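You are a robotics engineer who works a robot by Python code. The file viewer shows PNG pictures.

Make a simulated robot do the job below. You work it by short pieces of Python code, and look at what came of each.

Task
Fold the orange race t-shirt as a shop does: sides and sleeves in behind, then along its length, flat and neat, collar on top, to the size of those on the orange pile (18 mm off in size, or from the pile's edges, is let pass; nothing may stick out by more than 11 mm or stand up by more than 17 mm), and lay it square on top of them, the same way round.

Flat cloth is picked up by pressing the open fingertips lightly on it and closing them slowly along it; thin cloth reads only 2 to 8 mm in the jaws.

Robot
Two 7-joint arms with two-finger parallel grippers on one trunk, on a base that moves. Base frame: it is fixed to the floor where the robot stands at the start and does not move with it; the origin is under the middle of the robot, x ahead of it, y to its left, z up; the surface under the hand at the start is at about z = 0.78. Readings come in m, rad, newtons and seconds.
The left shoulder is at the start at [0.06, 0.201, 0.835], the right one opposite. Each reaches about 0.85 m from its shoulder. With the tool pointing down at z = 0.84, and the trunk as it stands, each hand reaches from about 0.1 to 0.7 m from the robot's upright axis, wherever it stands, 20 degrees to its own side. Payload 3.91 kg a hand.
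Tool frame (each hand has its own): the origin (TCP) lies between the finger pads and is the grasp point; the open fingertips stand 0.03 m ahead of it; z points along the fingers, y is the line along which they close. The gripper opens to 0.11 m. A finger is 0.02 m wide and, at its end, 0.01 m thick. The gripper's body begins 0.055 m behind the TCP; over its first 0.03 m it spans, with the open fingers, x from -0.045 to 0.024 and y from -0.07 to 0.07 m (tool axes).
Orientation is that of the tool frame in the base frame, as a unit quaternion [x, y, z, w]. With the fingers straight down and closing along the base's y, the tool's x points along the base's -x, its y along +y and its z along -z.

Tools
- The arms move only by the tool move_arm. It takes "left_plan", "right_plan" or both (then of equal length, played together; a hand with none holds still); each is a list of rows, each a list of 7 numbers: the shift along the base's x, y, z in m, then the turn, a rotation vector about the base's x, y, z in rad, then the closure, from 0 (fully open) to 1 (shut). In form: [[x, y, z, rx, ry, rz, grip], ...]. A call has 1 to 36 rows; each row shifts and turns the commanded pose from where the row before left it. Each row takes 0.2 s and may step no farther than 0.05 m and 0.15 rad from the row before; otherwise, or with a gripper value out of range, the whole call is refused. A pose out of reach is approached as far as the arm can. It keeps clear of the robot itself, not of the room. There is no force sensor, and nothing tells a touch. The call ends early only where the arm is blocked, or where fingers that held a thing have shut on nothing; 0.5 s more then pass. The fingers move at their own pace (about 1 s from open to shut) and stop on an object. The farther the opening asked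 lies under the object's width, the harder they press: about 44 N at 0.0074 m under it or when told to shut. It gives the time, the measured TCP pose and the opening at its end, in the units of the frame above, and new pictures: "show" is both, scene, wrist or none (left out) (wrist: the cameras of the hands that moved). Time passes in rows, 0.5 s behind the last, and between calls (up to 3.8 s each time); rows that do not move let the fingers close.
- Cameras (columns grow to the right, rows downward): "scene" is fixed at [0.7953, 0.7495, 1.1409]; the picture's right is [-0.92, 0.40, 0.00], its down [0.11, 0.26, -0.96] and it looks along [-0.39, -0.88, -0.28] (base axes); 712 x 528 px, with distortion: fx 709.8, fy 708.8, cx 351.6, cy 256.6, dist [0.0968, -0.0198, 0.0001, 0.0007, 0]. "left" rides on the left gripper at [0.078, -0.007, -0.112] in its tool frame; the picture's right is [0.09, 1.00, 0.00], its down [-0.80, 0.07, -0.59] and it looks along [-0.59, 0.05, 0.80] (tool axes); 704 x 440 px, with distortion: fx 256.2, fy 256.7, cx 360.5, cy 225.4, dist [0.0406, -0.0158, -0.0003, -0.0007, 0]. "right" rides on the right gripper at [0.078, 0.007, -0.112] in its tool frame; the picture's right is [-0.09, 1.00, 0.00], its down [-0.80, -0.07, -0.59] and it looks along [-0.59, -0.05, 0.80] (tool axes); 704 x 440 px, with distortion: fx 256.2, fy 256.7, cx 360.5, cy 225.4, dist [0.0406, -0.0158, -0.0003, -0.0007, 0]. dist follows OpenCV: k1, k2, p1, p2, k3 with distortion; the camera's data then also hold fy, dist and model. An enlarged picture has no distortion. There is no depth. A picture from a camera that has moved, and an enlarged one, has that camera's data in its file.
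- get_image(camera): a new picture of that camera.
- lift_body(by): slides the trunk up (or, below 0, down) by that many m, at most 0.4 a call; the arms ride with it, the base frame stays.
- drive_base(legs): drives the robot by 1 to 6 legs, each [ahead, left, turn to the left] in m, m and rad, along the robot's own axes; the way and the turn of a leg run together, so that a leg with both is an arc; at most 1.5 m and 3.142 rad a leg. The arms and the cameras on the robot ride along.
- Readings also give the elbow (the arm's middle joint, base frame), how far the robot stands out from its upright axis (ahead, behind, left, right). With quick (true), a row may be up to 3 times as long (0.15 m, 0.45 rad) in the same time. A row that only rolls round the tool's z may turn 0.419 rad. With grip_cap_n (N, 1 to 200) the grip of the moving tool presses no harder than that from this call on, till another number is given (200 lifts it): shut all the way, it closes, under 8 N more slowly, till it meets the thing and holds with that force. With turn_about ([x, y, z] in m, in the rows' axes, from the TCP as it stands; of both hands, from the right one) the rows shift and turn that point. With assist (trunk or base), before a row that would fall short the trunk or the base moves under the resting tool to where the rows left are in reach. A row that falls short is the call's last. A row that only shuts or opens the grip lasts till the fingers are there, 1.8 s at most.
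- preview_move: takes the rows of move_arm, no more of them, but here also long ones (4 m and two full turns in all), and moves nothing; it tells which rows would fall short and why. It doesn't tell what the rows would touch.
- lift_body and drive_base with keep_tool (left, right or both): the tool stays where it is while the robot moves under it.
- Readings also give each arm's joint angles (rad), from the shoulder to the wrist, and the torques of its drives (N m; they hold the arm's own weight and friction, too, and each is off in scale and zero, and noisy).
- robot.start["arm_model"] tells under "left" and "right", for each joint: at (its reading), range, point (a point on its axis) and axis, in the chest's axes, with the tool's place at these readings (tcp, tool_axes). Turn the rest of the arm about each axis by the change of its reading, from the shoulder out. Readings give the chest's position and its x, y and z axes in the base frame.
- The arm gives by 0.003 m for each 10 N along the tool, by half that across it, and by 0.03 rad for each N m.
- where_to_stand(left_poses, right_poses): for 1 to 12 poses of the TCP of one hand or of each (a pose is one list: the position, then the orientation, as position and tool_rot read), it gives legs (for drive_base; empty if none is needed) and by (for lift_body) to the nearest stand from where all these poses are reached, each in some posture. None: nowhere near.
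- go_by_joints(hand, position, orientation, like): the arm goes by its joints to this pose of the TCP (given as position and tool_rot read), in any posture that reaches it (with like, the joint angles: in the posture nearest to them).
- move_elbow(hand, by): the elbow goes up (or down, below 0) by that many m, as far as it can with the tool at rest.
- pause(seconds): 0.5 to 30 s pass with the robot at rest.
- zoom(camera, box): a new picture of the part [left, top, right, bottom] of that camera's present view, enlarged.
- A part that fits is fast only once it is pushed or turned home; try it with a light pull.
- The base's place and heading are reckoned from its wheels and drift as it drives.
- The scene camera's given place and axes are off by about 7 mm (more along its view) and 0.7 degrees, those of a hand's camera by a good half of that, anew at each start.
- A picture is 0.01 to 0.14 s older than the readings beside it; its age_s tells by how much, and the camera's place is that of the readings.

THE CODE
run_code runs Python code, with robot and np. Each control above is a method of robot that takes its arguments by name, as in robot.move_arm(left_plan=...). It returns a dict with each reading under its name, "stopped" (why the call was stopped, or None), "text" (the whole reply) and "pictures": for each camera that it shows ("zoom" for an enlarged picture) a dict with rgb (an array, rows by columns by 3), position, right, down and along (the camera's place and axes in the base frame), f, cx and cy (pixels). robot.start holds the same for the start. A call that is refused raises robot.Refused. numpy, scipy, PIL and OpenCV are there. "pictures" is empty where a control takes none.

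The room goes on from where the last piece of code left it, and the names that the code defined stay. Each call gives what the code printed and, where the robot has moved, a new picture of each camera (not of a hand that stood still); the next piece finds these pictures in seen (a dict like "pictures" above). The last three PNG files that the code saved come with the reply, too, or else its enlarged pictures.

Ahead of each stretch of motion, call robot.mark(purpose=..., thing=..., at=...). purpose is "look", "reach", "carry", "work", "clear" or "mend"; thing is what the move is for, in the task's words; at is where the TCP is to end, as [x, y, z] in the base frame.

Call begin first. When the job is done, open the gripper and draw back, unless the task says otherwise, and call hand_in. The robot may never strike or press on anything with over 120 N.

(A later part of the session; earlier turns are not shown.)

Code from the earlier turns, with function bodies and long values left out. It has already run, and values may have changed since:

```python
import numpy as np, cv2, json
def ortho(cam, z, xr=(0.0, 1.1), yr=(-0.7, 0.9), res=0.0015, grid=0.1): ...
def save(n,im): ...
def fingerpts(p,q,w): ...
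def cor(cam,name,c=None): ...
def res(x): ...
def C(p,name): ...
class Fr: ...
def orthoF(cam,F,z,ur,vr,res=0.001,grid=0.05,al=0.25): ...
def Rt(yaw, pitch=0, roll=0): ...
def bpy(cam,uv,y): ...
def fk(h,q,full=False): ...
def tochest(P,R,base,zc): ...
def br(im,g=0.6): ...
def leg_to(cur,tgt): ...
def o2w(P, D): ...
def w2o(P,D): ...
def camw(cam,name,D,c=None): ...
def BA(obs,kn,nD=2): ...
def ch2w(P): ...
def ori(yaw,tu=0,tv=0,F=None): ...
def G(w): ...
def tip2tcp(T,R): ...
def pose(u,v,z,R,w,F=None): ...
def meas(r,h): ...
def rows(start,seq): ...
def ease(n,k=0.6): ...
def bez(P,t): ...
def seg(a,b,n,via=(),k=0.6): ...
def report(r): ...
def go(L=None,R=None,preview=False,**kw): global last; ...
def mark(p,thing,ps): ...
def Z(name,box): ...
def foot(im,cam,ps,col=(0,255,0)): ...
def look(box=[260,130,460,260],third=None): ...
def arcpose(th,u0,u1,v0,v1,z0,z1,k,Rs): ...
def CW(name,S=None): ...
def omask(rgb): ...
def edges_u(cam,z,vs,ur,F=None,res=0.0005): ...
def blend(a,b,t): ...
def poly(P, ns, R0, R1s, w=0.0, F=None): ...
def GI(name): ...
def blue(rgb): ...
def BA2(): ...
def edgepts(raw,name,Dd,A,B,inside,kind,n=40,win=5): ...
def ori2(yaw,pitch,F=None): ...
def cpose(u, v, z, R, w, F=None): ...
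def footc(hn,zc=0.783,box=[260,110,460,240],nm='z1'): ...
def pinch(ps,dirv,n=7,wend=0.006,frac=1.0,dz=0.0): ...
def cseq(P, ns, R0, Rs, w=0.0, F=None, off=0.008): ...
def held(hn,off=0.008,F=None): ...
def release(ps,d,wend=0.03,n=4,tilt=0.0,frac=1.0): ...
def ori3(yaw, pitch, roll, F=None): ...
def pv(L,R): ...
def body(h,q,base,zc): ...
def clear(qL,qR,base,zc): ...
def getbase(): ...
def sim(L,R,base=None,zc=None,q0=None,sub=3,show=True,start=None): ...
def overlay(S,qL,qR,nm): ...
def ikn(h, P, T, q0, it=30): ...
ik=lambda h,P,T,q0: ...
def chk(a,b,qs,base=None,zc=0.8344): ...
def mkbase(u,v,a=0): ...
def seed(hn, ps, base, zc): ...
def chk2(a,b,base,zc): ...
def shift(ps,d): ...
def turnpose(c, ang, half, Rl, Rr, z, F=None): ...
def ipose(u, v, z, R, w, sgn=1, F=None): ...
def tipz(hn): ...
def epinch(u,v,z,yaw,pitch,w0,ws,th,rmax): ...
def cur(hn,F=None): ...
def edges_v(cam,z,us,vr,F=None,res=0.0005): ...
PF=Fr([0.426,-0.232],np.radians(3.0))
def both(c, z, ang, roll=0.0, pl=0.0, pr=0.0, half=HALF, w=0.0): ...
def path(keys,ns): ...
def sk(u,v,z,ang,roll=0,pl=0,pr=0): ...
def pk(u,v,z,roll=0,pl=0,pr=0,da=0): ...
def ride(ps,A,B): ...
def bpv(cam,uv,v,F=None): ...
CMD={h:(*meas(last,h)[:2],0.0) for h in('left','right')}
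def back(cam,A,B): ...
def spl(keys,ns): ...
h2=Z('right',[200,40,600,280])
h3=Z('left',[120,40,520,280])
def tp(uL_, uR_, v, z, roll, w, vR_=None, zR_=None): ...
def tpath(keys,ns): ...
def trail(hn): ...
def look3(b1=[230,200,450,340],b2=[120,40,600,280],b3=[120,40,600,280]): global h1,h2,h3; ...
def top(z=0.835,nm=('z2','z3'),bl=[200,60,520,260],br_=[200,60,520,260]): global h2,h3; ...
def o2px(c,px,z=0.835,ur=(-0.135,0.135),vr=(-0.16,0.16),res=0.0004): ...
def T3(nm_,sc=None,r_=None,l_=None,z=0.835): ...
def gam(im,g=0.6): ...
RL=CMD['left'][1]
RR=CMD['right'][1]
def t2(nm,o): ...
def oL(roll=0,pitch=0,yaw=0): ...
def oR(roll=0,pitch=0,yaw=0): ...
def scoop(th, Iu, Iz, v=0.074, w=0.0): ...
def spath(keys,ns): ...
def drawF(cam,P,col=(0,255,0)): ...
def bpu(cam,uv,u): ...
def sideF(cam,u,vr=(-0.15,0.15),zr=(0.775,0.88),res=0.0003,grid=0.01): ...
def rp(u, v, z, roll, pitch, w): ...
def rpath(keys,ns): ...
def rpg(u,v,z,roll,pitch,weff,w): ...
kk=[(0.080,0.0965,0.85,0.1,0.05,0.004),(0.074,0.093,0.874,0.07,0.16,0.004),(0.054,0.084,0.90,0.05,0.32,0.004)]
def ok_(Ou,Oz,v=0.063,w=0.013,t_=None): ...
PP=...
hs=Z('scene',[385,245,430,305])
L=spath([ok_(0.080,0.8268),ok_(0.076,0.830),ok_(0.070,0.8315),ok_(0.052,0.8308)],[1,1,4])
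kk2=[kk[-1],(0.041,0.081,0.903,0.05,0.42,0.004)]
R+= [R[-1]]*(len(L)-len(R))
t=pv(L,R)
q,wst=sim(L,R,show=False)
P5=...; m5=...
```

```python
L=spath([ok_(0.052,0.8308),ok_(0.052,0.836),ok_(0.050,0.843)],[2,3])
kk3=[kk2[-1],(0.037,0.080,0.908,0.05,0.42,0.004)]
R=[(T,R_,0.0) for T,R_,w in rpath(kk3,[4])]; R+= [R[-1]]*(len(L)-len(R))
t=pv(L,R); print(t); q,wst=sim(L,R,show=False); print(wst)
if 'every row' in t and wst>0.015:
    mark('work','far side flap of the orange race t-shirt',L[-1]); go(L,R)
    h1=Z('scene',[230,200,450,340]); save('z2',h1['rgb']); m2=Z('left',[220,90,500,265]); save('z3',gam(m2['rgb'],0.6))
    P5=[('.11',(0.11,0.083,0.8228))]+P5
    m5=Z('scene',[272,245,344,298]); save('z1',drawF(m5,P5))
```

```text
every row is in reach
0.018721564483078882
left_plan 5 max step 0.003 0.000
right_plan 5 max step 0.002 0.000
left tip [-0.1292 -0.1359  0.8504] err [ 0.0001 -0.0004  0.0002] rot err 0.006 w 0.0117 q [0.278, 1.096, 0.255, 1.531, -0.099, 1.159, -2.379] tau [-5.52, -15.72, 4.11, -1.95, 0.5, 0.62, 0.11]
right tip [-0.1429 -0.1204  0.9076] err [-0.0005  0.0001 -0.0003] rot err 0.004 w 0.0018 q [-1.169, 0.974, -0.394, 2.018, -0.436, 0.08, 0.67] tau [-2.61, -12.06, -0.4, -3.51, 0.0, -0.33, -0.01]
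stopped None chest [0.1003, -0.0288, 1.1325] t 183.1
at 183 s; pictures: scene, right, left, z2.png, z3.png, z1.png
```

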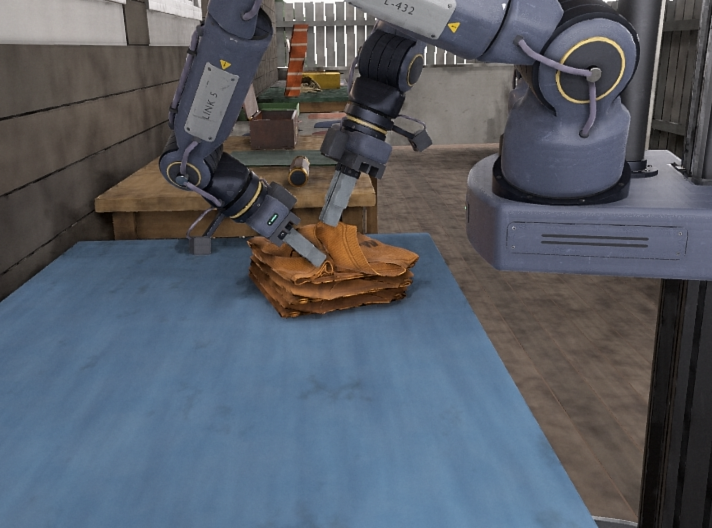

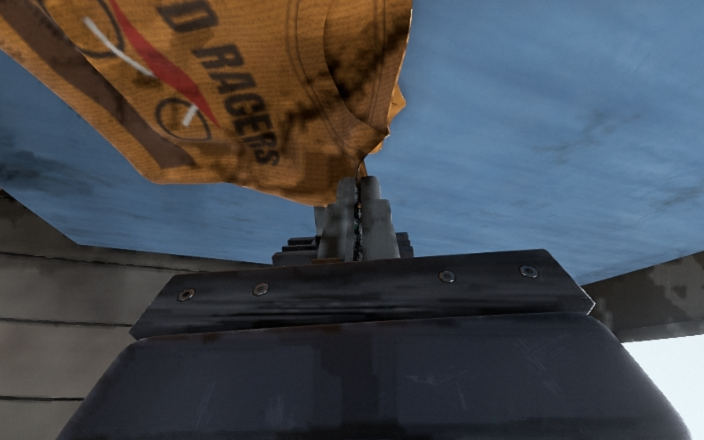

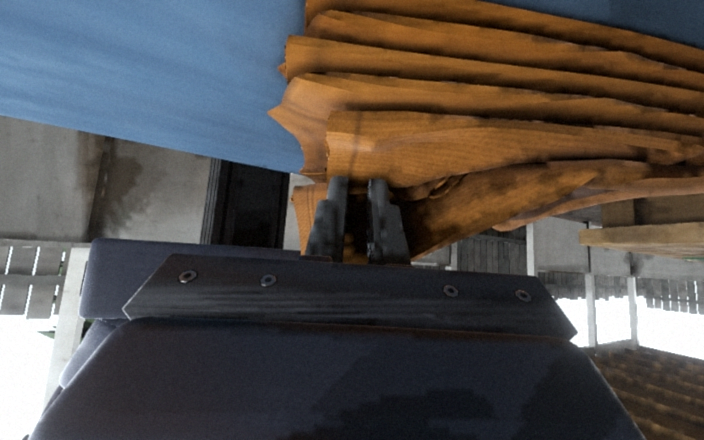

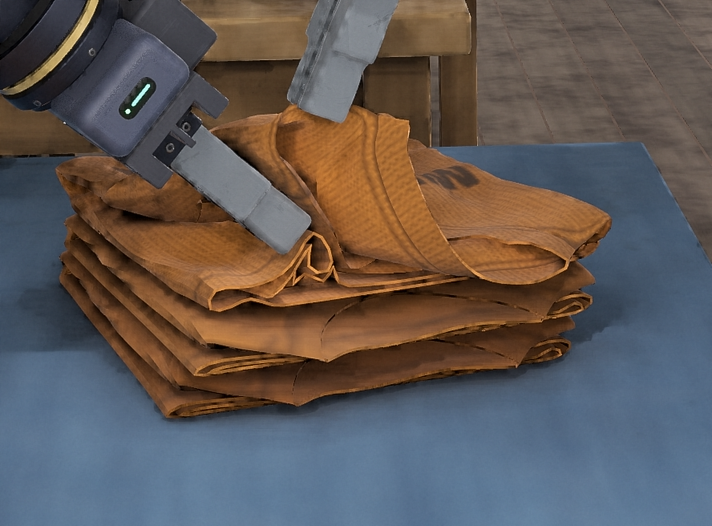

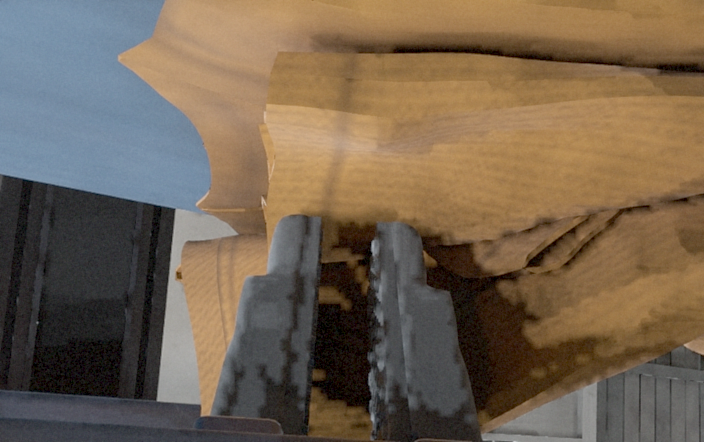

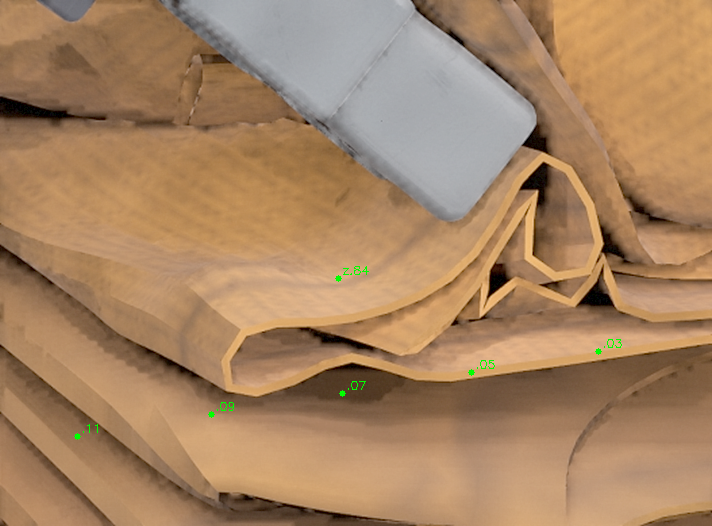

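```python
print(np.round(PF.l(CMD['left'][0]),4),np.round(PF.l(CMD['right'][0]),4))
L=spath([ok_(0.050,0.843),ok_(0.060,0.850),ok_(0.078,0.856),ok_(0.098,0.856)],[2,2,2])
t=pv(L,None); print(t); q,wst=sim(L,[CMD['right']]*len(L),show=False); print(wst)
if 'every row' in t and wst>0.015:
    mark('work','far side flap of the orange race t-shirt',L[-1]); go(L,None)
    h1=Z('scene',[230,200,450,340]); save('z2',h1['rgb']); m2=Z('left',[220,90,500,265]); save('z3',gam(m2['rgb'],0.6))
    m5=Z('scene',[272,245,344,298]); save('z1',drawF(m5,P5))
```

```text
[0.0431 0.063  0.8502] [0.037  0.082  0.9079]
every row is in reach
0.01900475841076434
left_plan 6 max step 0.010 0.000
left tip [-0.0852 -0.1164  0.8632] err [ 0.0001 -0.0002  0.    ] rot err 0.006 w 0.0117 q [0.3, 1.108, 0.253, 1.368, -0.108, 1.312, -2.41] tau [-5.27, -16.46, 3.81, -2.62, 0.43, 0.6, 0.07]
right tip [-0.1427 -0.1204  0.9075] err [-0.0003 -0.     -0.0004] rot err 0.004 w 0.0018 q [-1.169, 0.974, -0.394, 2.018, -0.436, 0.08, 0.67] tau [-3.1, -12.33, -0.64, -3.25, 0.02, -0.4, 0.0]
stopped None chest [0.1004, -0.0288, 1.1325] t 184.8
at 185 s; pictures: scene, left, z2.png, z3.png, z1.png
```

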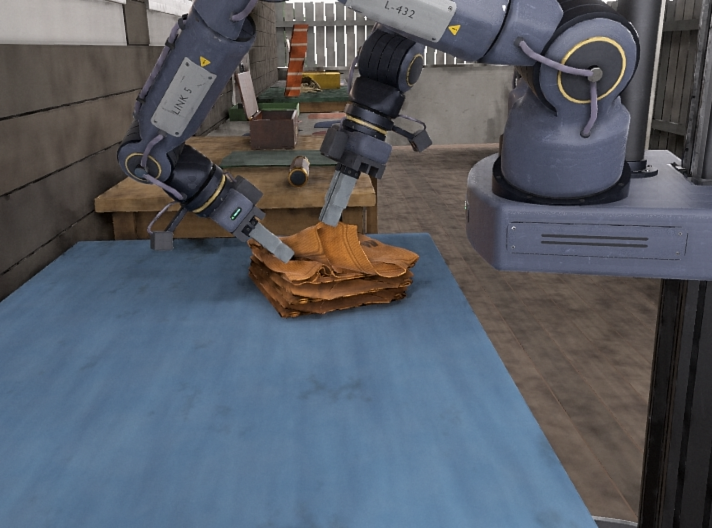

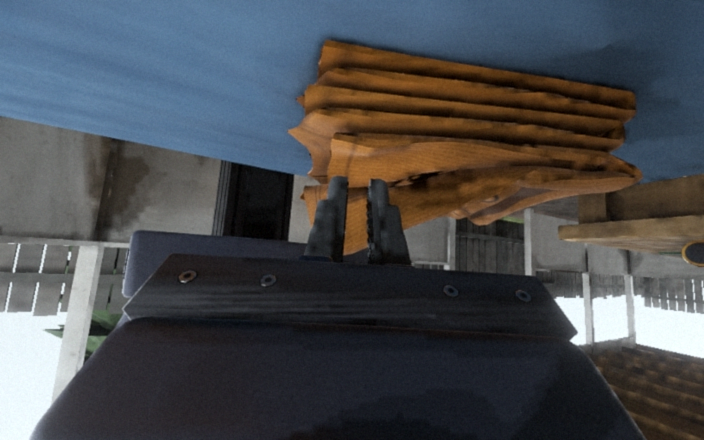

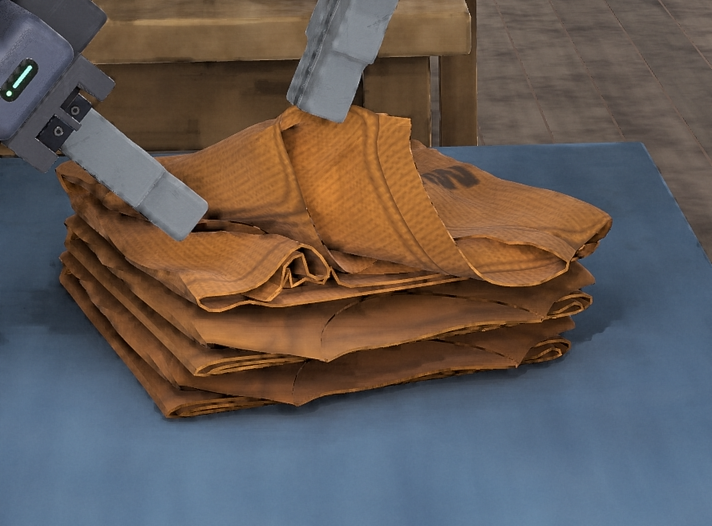

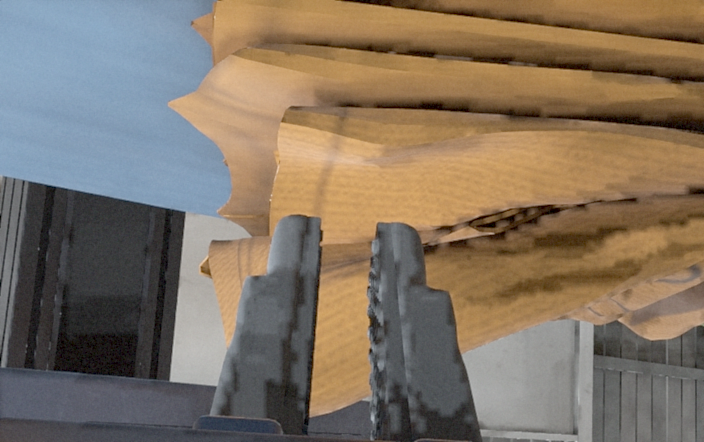

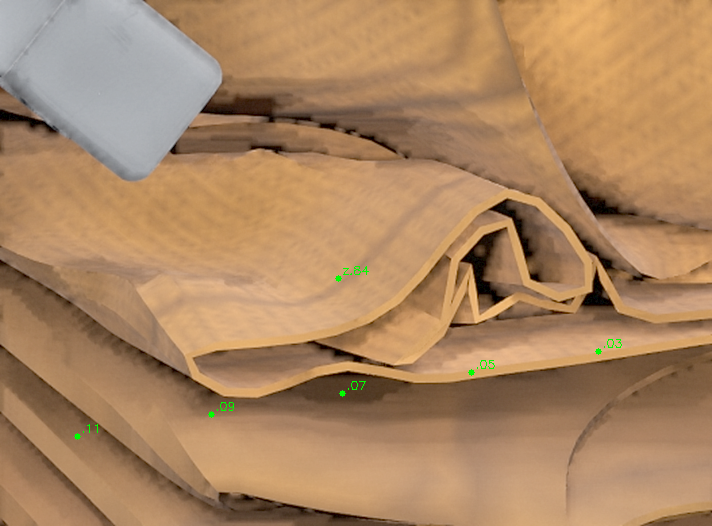

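```python
L=spath([ok_(0.098,0.856),ok_(0.062,0.854),ok_(0.048,0.849),ok_(0.047,0.838),ok_(0.050,0.8295)],[2,2,2,3])
t=pv(L,None); print(t); q,wst=sim(L,[CMD['right']]*len(L),show=False); print(wst)
if 'every row' in t and wst>0.011:
    mark('work','far side flap of the orange race t-shirt',L[-1]); go(L,None)
    h1=Z('scene',[230,200,450,340]); save('z2',h1['rgb']); m2=Z('left',[220,90,500,265]); save('z3',gam(m2['rgb'],0.6))
    m5=Z('scene',[272,245,344,298]); save('z1',drawF(m5,P5))
```

```text
every row is in reach
0.013773188000706846
left_plan 9 max step 0.021 0.000
left tip [-0.1295 -0.1361  0.8368] err [-0.0002 -0.0006  0.0001] rot err 0.007 w 0.0117 q [0.29, 1.131, 0.258, 1.515, -0.117, 1.145, -2.381] tau [-5.23, -15.85, 3.75, -1.68, 0.44, 0.51, 0.09]
right tip [-0.1425 -0.1206  0.9077] err [-0.0001 -0.0001 -0.0002] rot err 0.004 w 0.0018 q [-1.168, 0.972, -0.394, 2.016, -0.438, 0.08, 0.67] tau [-3.05, -12.33, -0.6, -3.42, 0.01, -0.41, 0.0]
stopped None chest [0.1004, -0.0288, 1.1325] t 186.8
at 187 s; pictures: scene, left, z2.png, z3.png, z1.png
```

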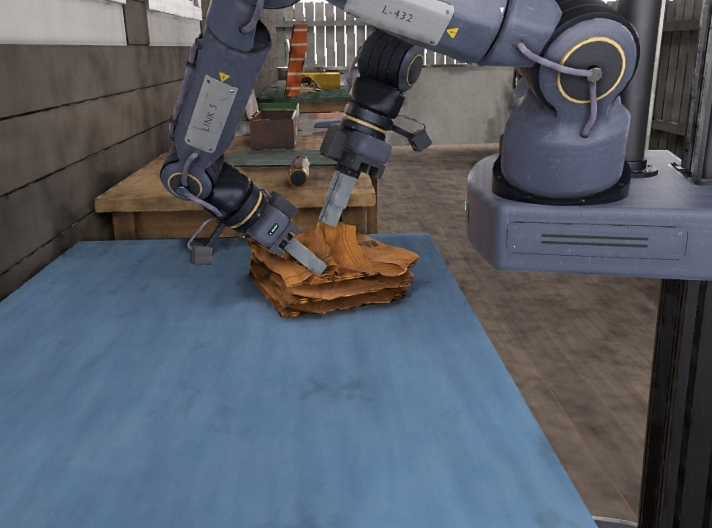

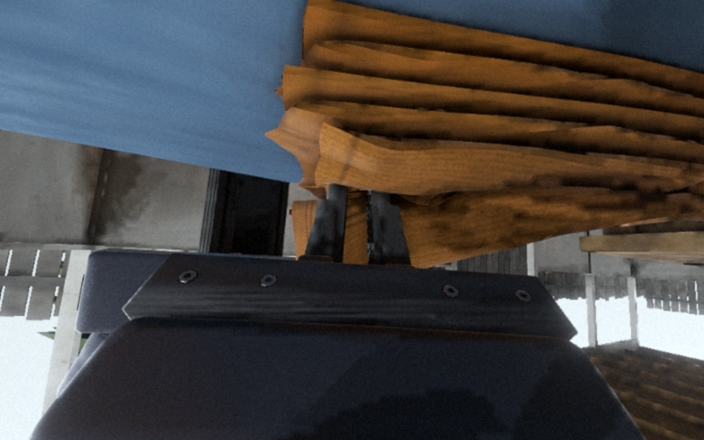

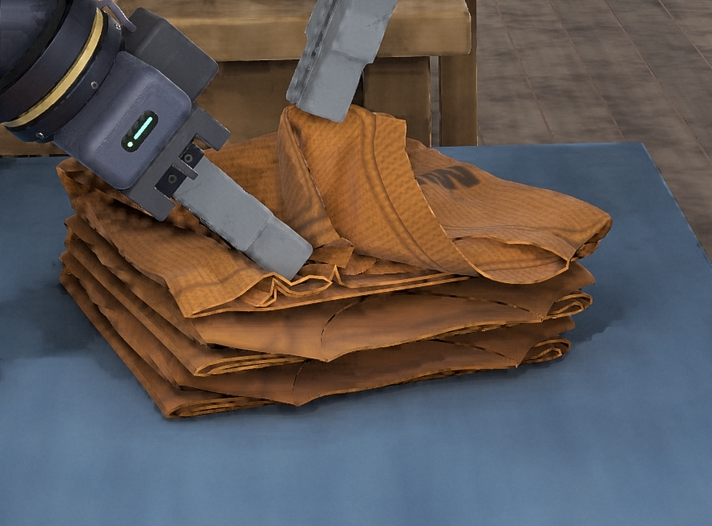

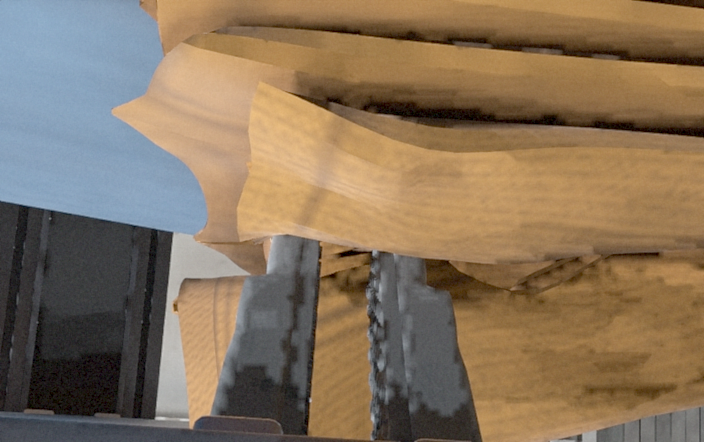

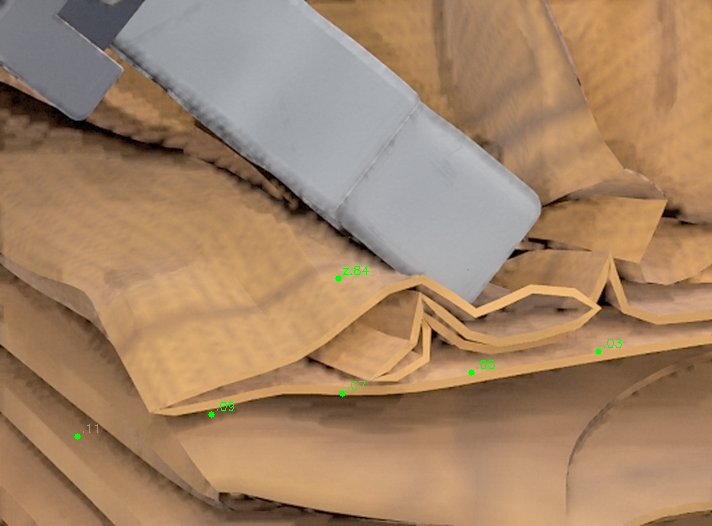

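```python
L=spath([ok_(0.050,0.8295),ok_(0.050,0.840),ok_(0.058,0.851),ok_(0.095,0.858),ok_(0.15,0.85)],[2,2,2,3])
t=pv(L,None); print(t); q,wst=sim(L,[CMD['right']]*len(L),show=False); print(wst)
if 'every row' in t and wst>0.011:
    mark('clear','far side flap of the orange race t-shirt',L[-1]); go(L,None)
    h1=Z('scene',[230,200,450,340]); save('z2',h1['rgb']); m2=Z('left',[220,90,500,265]); save('z3',gam(m2['rgb'],0.6))
    m5=Z('scene',[272,245,344,298]); save('z1',drawF(m5,P5))
```

```text
every row is in reach
0.01885565138207439
left_plan 9 max step 0.022 0.000
left tip [-0.0374 -0.0954  0.8571] err [ 0.0003 -0.0001 -0.0001] rot err 0.007 w 0.0117 q [0.325, 1.192, 0.255, 1.133, -0.138, 1.468, -2.454] tau [-5.9, -18.53, 3.67, -2.63, 0.44, 0.48, 0.08]
right tip [-0.1423 -0.1206  0.9077] err [ 0.0001 -0.0002 -0.0002] rot err 0.004 w 0.0018 q [-1.168, 0.972, -0.394, 2.018, -0.438, 0.08, 0.67] tau [-3.15, -12.52, -0.53, -3.11, 0.04, -0.38, -0.01]
stopped None chest [0.1007, -0.0288, 1.1325] t 189.0
at 189 s; pictures: scene, left, z2.png, z3.png, z1.png
```

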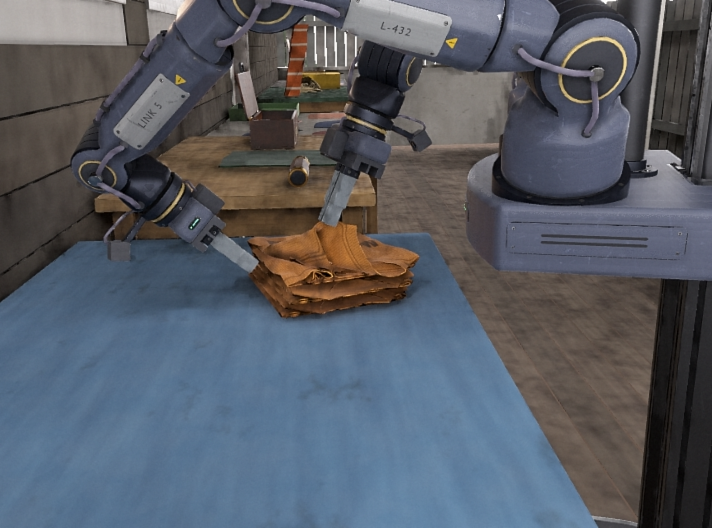

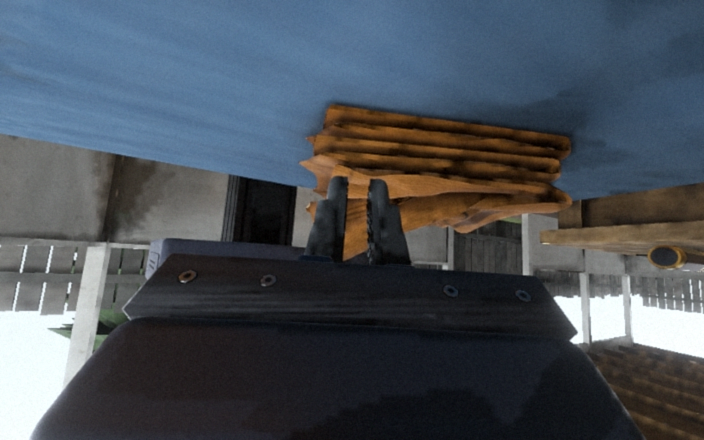

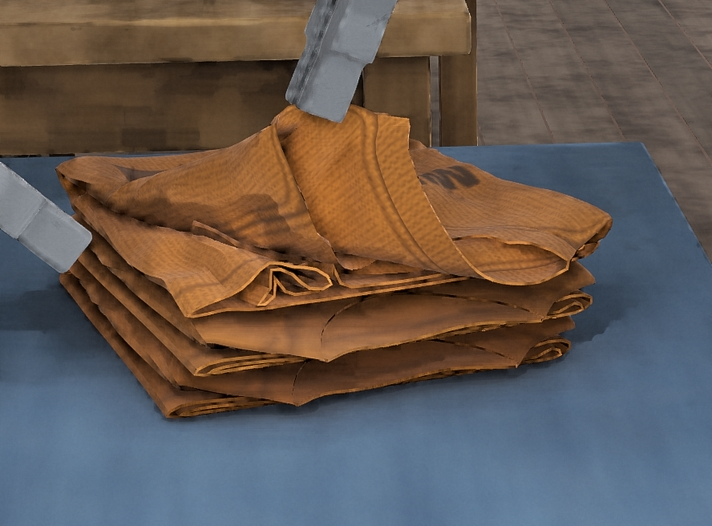

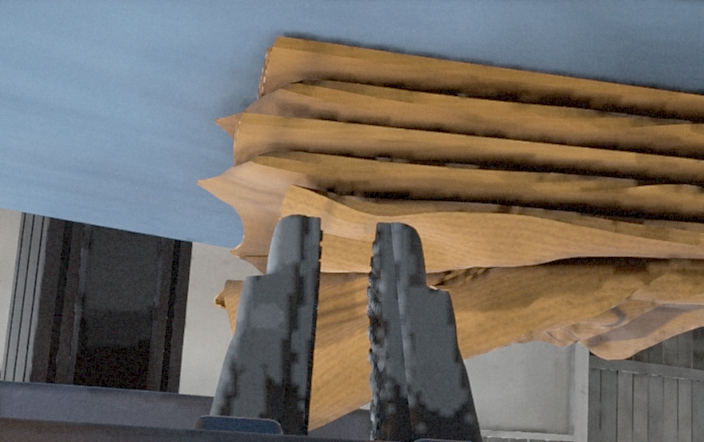

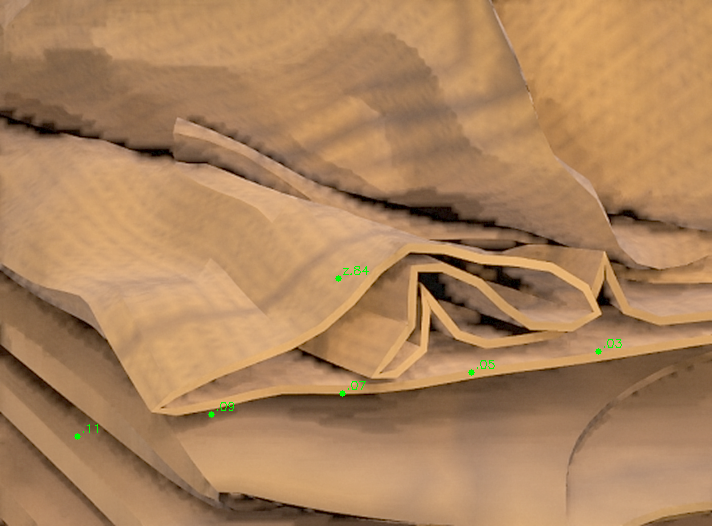

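```python
kk4=[kk3[-1],(0.056,0.085,0.897,0.05,0.3,0.004),(0.073,0.0915,0.874,0.07,0.15,0.004),(0.081,0.0945,0.851,0.1,0.04,0.004)]
R=[(T,R_,0.0) for T,R_,w in rpath(kk4,[3,3,3])]
t=pv(None,R); print(t); q,wst=sim([CMD['left']]*len(R),R,show=False); print(wst)
if 'every row' in t and wst>0.02:
    mark('work','far shoulder of the orange race t-shirt',R[-1]); go(None,R)
    h1=Z('scene',[230,200,450,340]); save('z2',h1['rgb'])
    m5=Z('scene',[262,240,352,306]); save('z1',drawF(m5,P5))
    m4=Z('right',[0,0,420,260]); save('z3',orthoF(m4,PF,0.843,(-0.02,0.13),(-0.15,0.15),res=0.0003,grid=0.02,al=0.15))
```

```text
every row is in reach
0.037775476848821904
right_plan 9 max step 0.011 0.054
left tip [-0.0378 -0.0957  0.8573] err [-0.0002 -0.0003  0.0001] rot err 0.006 w 0.0117 q [0.325, 1.19, 0.255, 1.138, -0.14, 1.464, -2.452] tau [-5.99, -17.76, 3.76, -3.16, 0.49, 0.59, 0.11]
right tip [-0.1084 -0.0901  0.8505] err [-0.0005 -0.0006 -0.0003] rot err 0.002 w 0.0018 q [-0.895, 1.234, -0.112, 1.478, -0.363, 0.705, 0.473] tau [-3.93, -16.46, 1.17, -4.32, 0.02, 0.07, -0.08]
stopped None chest [0.1008, -0.0288, 1.1325] t 191.4
at 191 s; pictures: scene, right, z2.png, z1.png, z3.png
```

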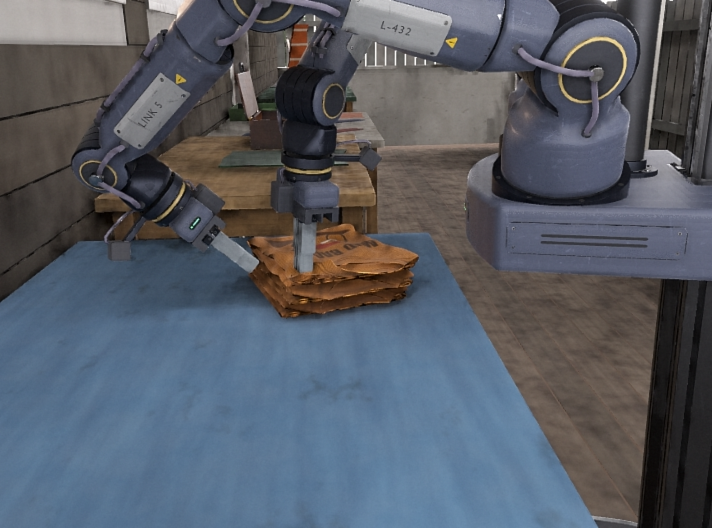

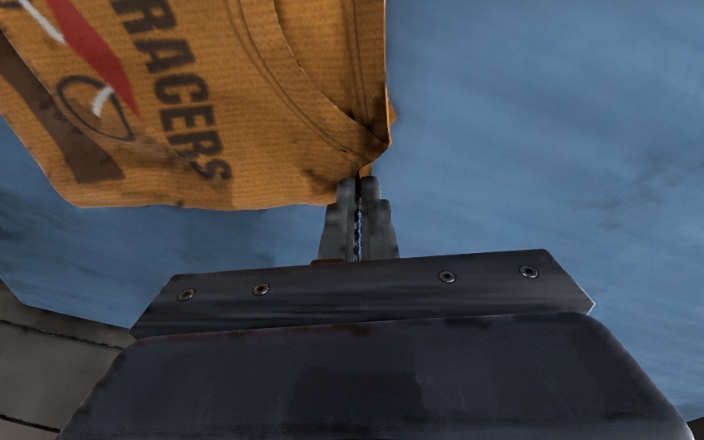

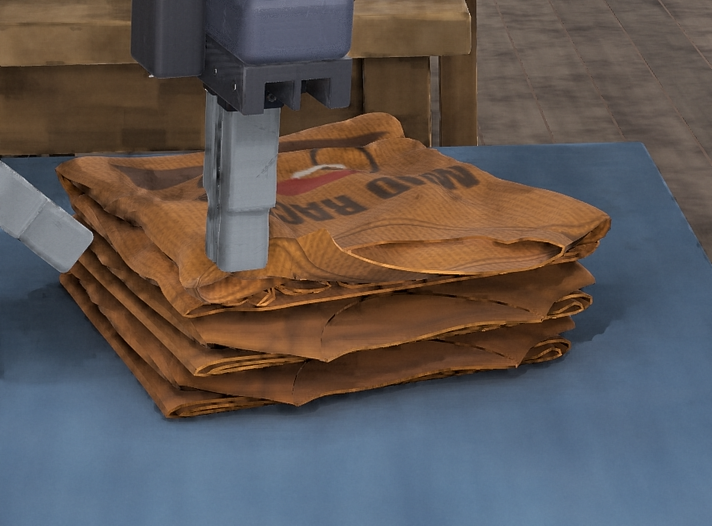

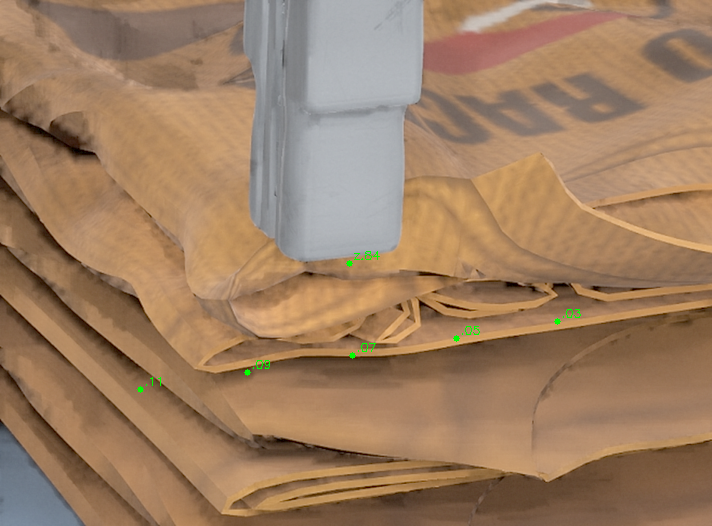

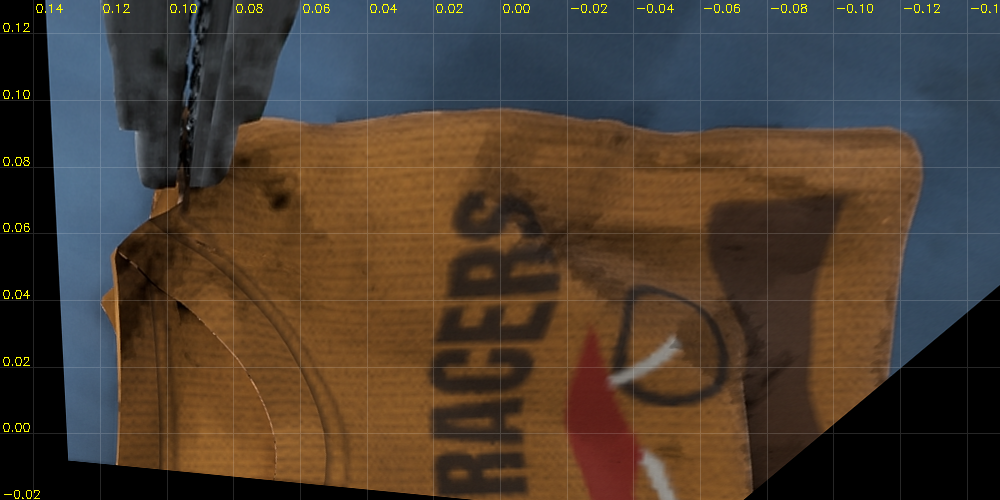

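```python
R=[rpg(0.081,v_,z_,0.1,0.03,we,w_) for v_,z_,we,w_ in ((0.0945,0.848,0.004,0.012),(0.095,0.846,0.011,0.02),(0.099,0.8455,0.019,0.026),(0.105,0.846,0.026,0.03),(0.110,0.851,0.03,0.032))]
R+=seg(R[-1],rp(0.072,0.085,0.895,0,0,0.045),4,via=[PF.w(0.081,0.127,0.875)],k=0.3)
t=pv(None,R); print(t); q,wst=sim([CMD['left']]*len(R),R,show=False); print(wst)
if 'every row' in t and wst>0.02:
    mark('clear','far shoulder of the orange race t-shirt',R[-1]); go(None,R)
    h1=Z('scene',[230,200,450,340]); save('z2',h1['rgb'])
    m5=Z('scene',[262,240,352,306]); save('z1',drawF(m5,P5))
    m4=Z('right',[0,0,460,280]); save('z3',orthoF(m4,PF,0.843,(-0.06,0.13),(-0.15,0.15),res=0.0003,grid=0.02,al=0.15))
```

```text
every row is in reach
0.03778780530625038
right_plan 9 max step 0.015 0.029
left tip [-0.0378 -0.0955  0.8572] err [-0.0002 -0.0001  0.    ] rot err 0.006 w 0.0117 q [0.325, 1.19, 0.255, 1.138, -0.14, 1.464, -2.452] tau [-5.98, -18.46, 3.75, -2.85, 0.49, 0.53, 0.1]
right tip [-0.1212 -0.0826  0.8948] err [-0.0006  0.0004 -0.0002] rot err 0.003 w 0.0455 q [-0.817, 1.124, 0.0, 1.496, -0.33, 0.808, 0.412] tau [-4.87, -15.22, 1.42, -4.7, -0.04, 0.09, 0.0]
stopped None chest [0.1009, -0.0288, 1.1326] t 193.9
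at 194 s; pictures: scene, right, z2.png, z1.png, z3.png
```

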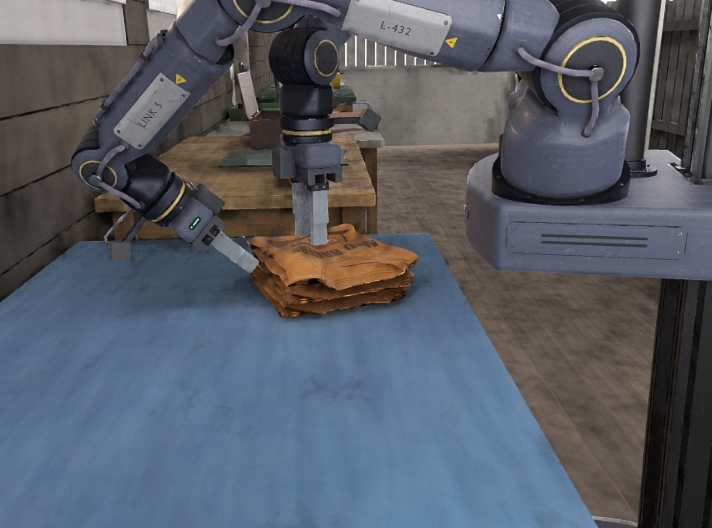

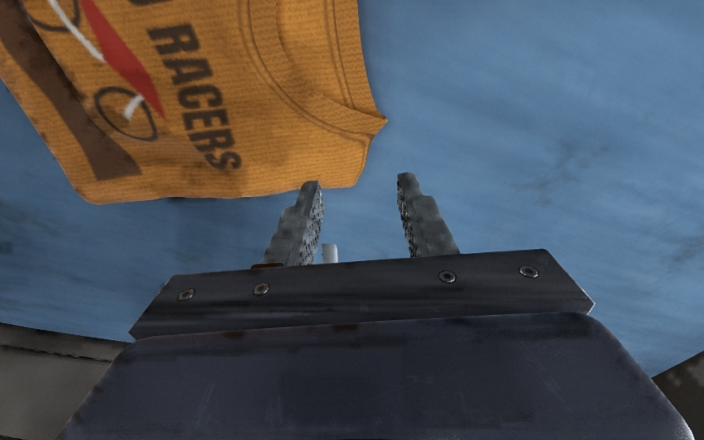

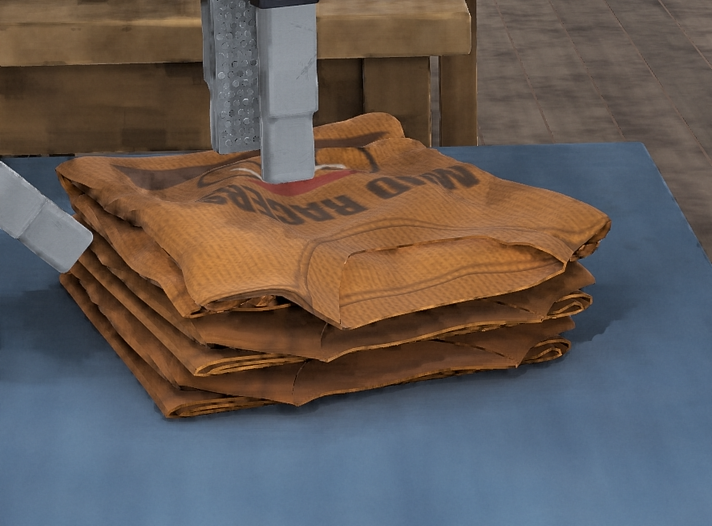

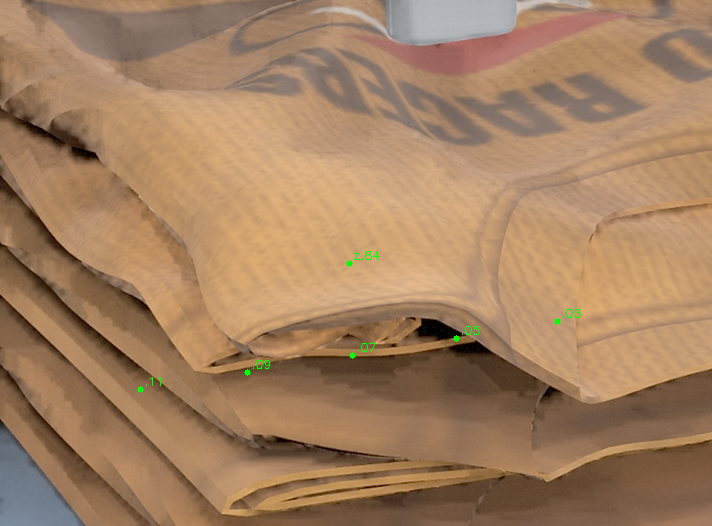

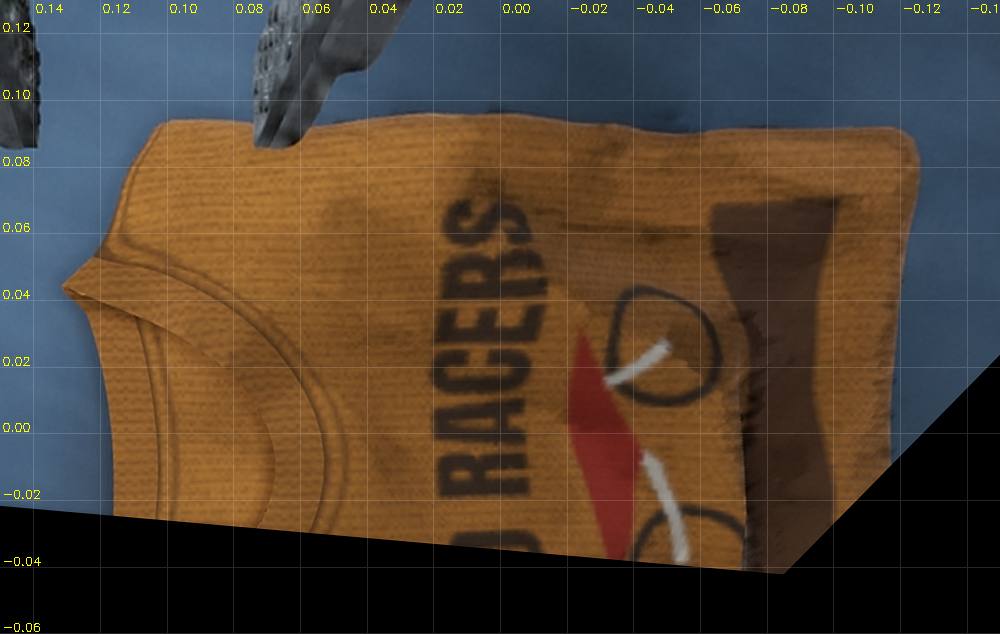

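```python
s1=Z('left',[270,90,600,280]); print(PF.l(s1['position']))
save('z1',sideF(s1,0.095))
m4s=Z('scene',[240,215,430,300]); save('z2',gam(m4s['rgb'],0.7))
s2=Z('left',[340,160,580,260]); save('z3',gam(s2['rgb'],0.6)[::-1])
```

```text
[0.2963 0.0684 0.898 ]
at 194 s; pictures: z1.png, z2.png, z3.png
```

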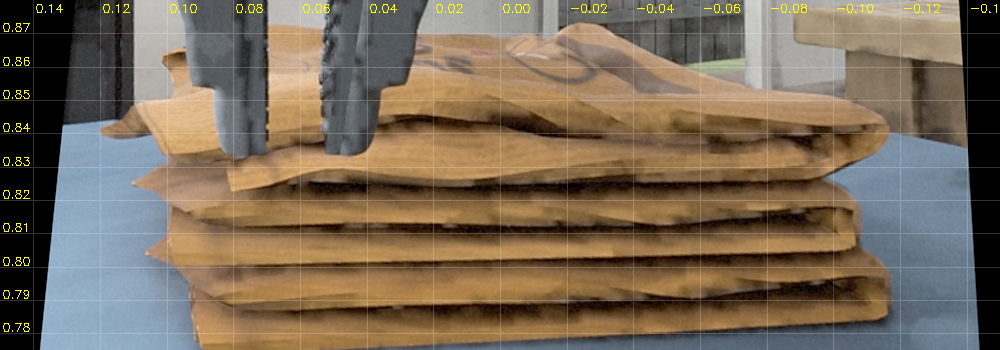

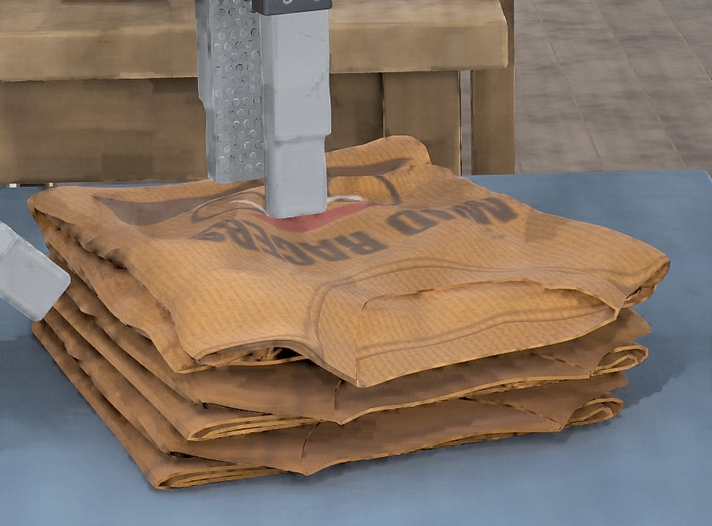

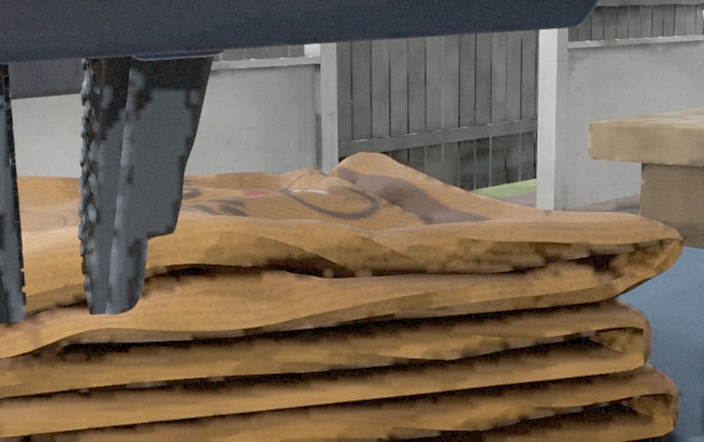

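```python
hL=pose(0.078,0.025,0.925,RL,0.04,PF); hR=pose(-0.07,-0.075,0.925,RR,0.04,PF)
L=seg(CMD['left'],hL,9,via=[PF.w(0.16,0.06,0.89),PF.w(0.13,0.035,0.93)])
R=seg(CMD['right'],hR,9,via=[PF.w(0.0,0.05,0.925)])
t=pv(L,R); print(t); q,wst=sim(L,R,show=False); print(wst)
if 'every row' in t and wst>0.02:
    mark('reach','orange race t-shirt on the pile',hL); go(L,R)
    h1=Z('scene',[230,200,450,340]); save('z1',h1['rgb']); top(0.838,bl=[190,45,560,275],br_=[250,45,620,275])
```

```text
every row is in reach
0.06057765547888777
left_plan 9 max step 0.021 0.116
right_plan 9 max step 0.034 0.000
left tip [-0.0822 -0.1573  0.9253] err [-0.0002 -0.001   0.0003] rot err 0.004 w 0.0397 q [-0.272, 0.716, 0.014, 1.868, -0.529, 0.728, -1.759] tau [-4.4, -12.74, 2.51, -3.77, -0.01, -0.08, 0.09]
right tip [-0.1781 -0.307   0.9252] err [-0.0005  0.0002  0.0002] rot err 0.004 w 0.0395 q [-0.471, 0.674, -0.105, 2.032, -0.449, 0.621, 0.108] tau [-4.75, -10.63, 1.62, -3.63, 0.04, 0.1, 0.03]
stopped None chest [0.0998, -0.0297, 1.1331] t 197.0
at 197 s; pictures: scene, right, left, z1.png, z2.png, z3.png
```

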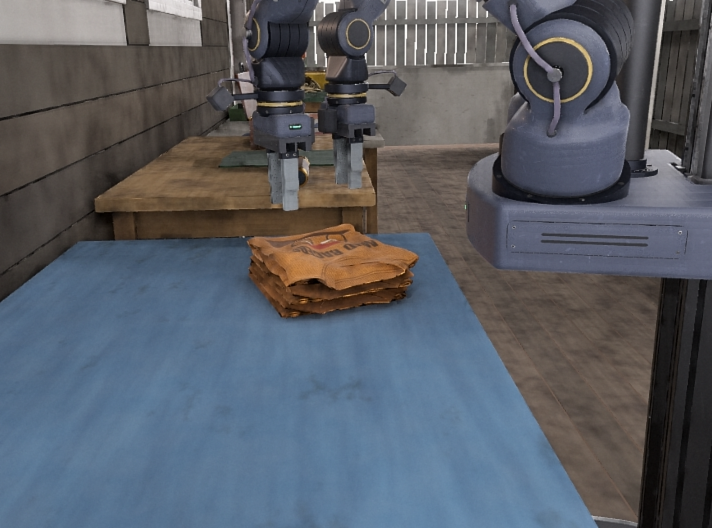

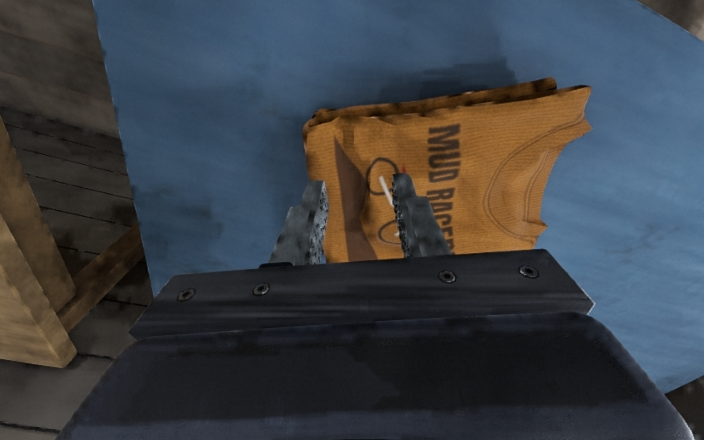

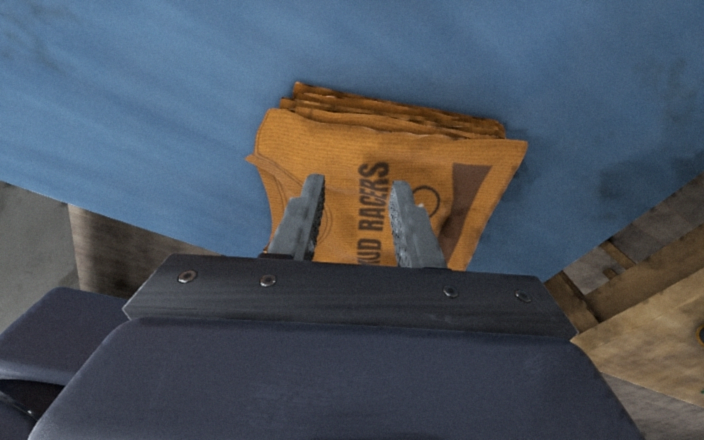

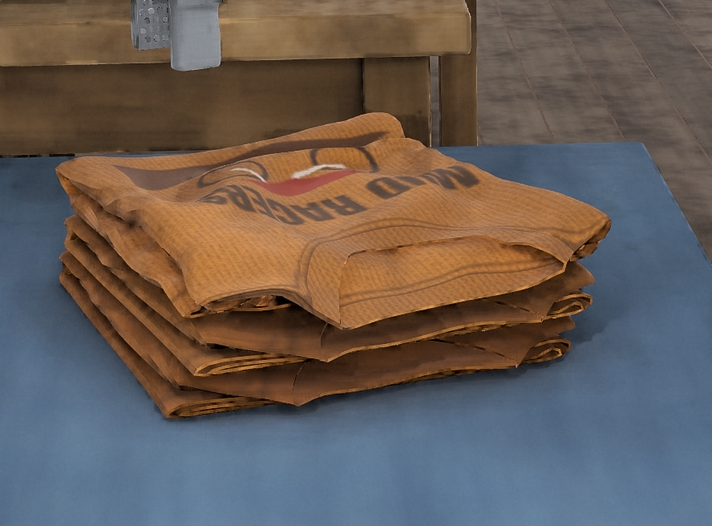

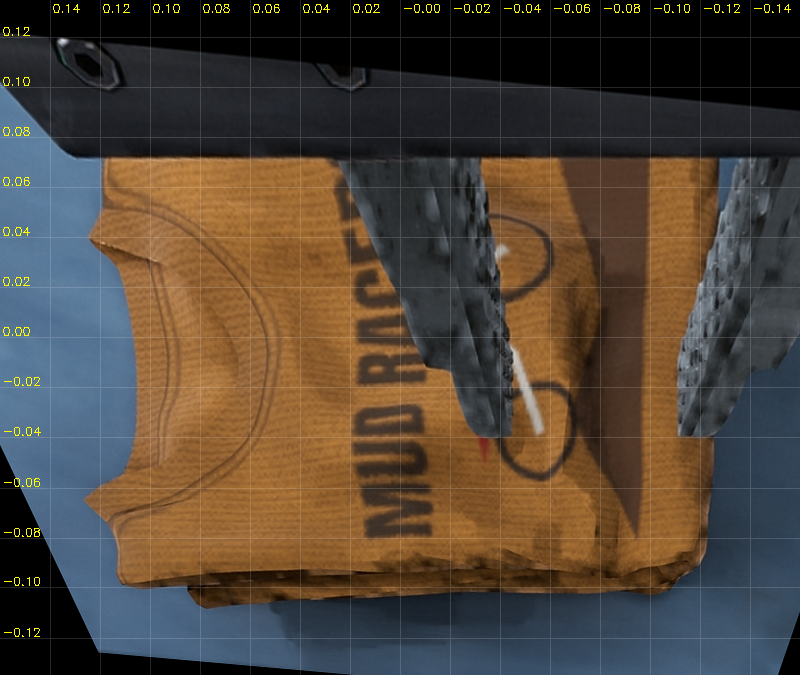

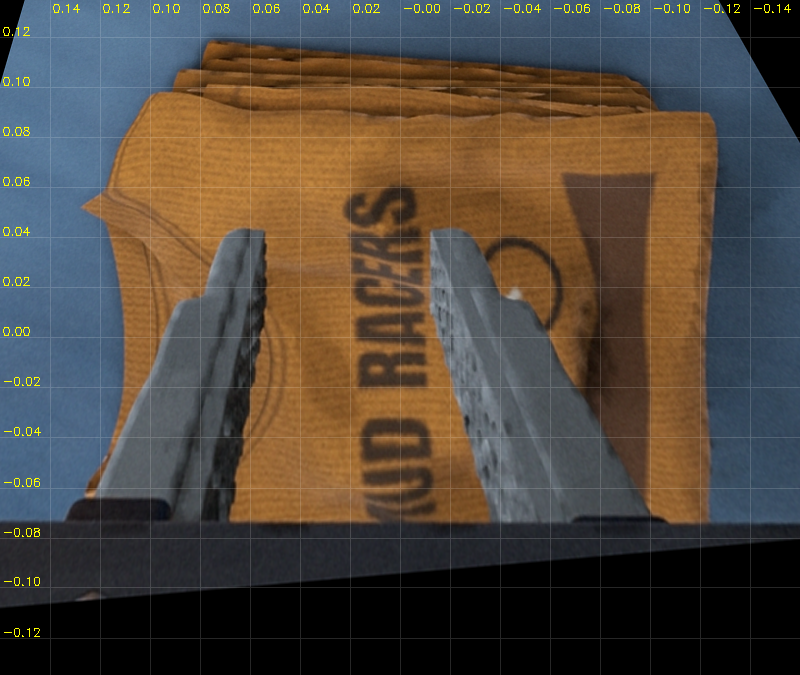

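```python
z_=0.838
for nm_,sc_,r_,l_ in (('far collar tip',(341,329),(90,240),(81,207)),('near collar tip',(566,268),(85,498),None),('near shoulder',(611,220),(120,582),None),('far shoulder',(203,303),None,(152,94)),
                      ('far fold corner',(55,168),None,(714,117)),('near fold corner',(393,116),(708,552),None),('far hem',(183,316),None,(205,85)),
                      ('red tip far',None,None,None),('M corner',(482,176),(365,537),None)):
    if sc_ is None: continue
    T3(nm_,sc_,r_,l_,z=z_)
from scipy.ndimage import uniform_filter
def gray(c,z): 
    im=orthoF(c,PF,z,(-0.11,0.11),(-0.14,0.14),res=0.0006,grid=0).astype(np.float32); g=im.mean(2); g=cv2.GaussianBlur(g,(0,0),0.7); ok=(im[...,0]>im[...,2]*1.15+3)
    return g-cv2.GaussianBlur(g,(0,0),5),ok
zs=np.arange(0.822,0.866,0.001); S=[]
for z in zs:
    (a_,oa),(b_,ob)=gray(h2,z),gray(h3,z); k=21
    n=uniform_filter(a_*b_,k)/np.sqrt(uniform_filter(a_*a_,k)*uniform_filter(b_*b_,k)+1e-3); n[uniform_filter((oa&ob).astype(np.float32),k)<0.9]=-1; S.append(n)
S=np.array(S); Hm=zs[S.argmax(0)]; C=S.max(0)
vis=cv2.applyColorMap(np.clip((Hm-0.825)/0.035*255,0,255).astype(np.uint8),cv2.COLORMAP_JET)[...,::-1].copy(); vis[C<0.6]=0
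save('z1',cv2.resize(vis,None,fx=2,fy=2,interpolation=0)); print(np.percentile(Hm[C>0.7],[2,25,50,75,95,99]))
```

```text
far collar tip [0.0477 0.1329 0.8266] [[0.6, -1.4], [-0.8, -0.7], [-0.9, -1.2]]
near collar tip [-0.063   0.1285  0.835 ] [[0.2, -0.0], [-0.1, 0.1]]
near shoulder [-0.0995  0.1057  0.846 ] [[0.1, -0.0], [-0.1, 0.1]]
far shoulder [0.0968 0.1    0.8355] [[-0.0, 0.0], [-0.0, 0.0]]
far fold corner [ 0.0897 -0.1238  0.8409] [[1.3, -0.2], [0.9, -1.3]]
near fold corner [-0.0926 -0.1182  0.8488] [[-7.7, -2.7], [3.6, -10.0]]
far hem [0.0984 0.0807 0.8244] [[1.3, -0.4], [0.3, -1.3]]
M corner [-0.0826  0.0112  0.8463] [[-0.8, -0.1], [0.5, -0.9]]
[0.823 0.837 0.84  0.844 0.848 0.853]
at 197 s; pictures: z1.png
```

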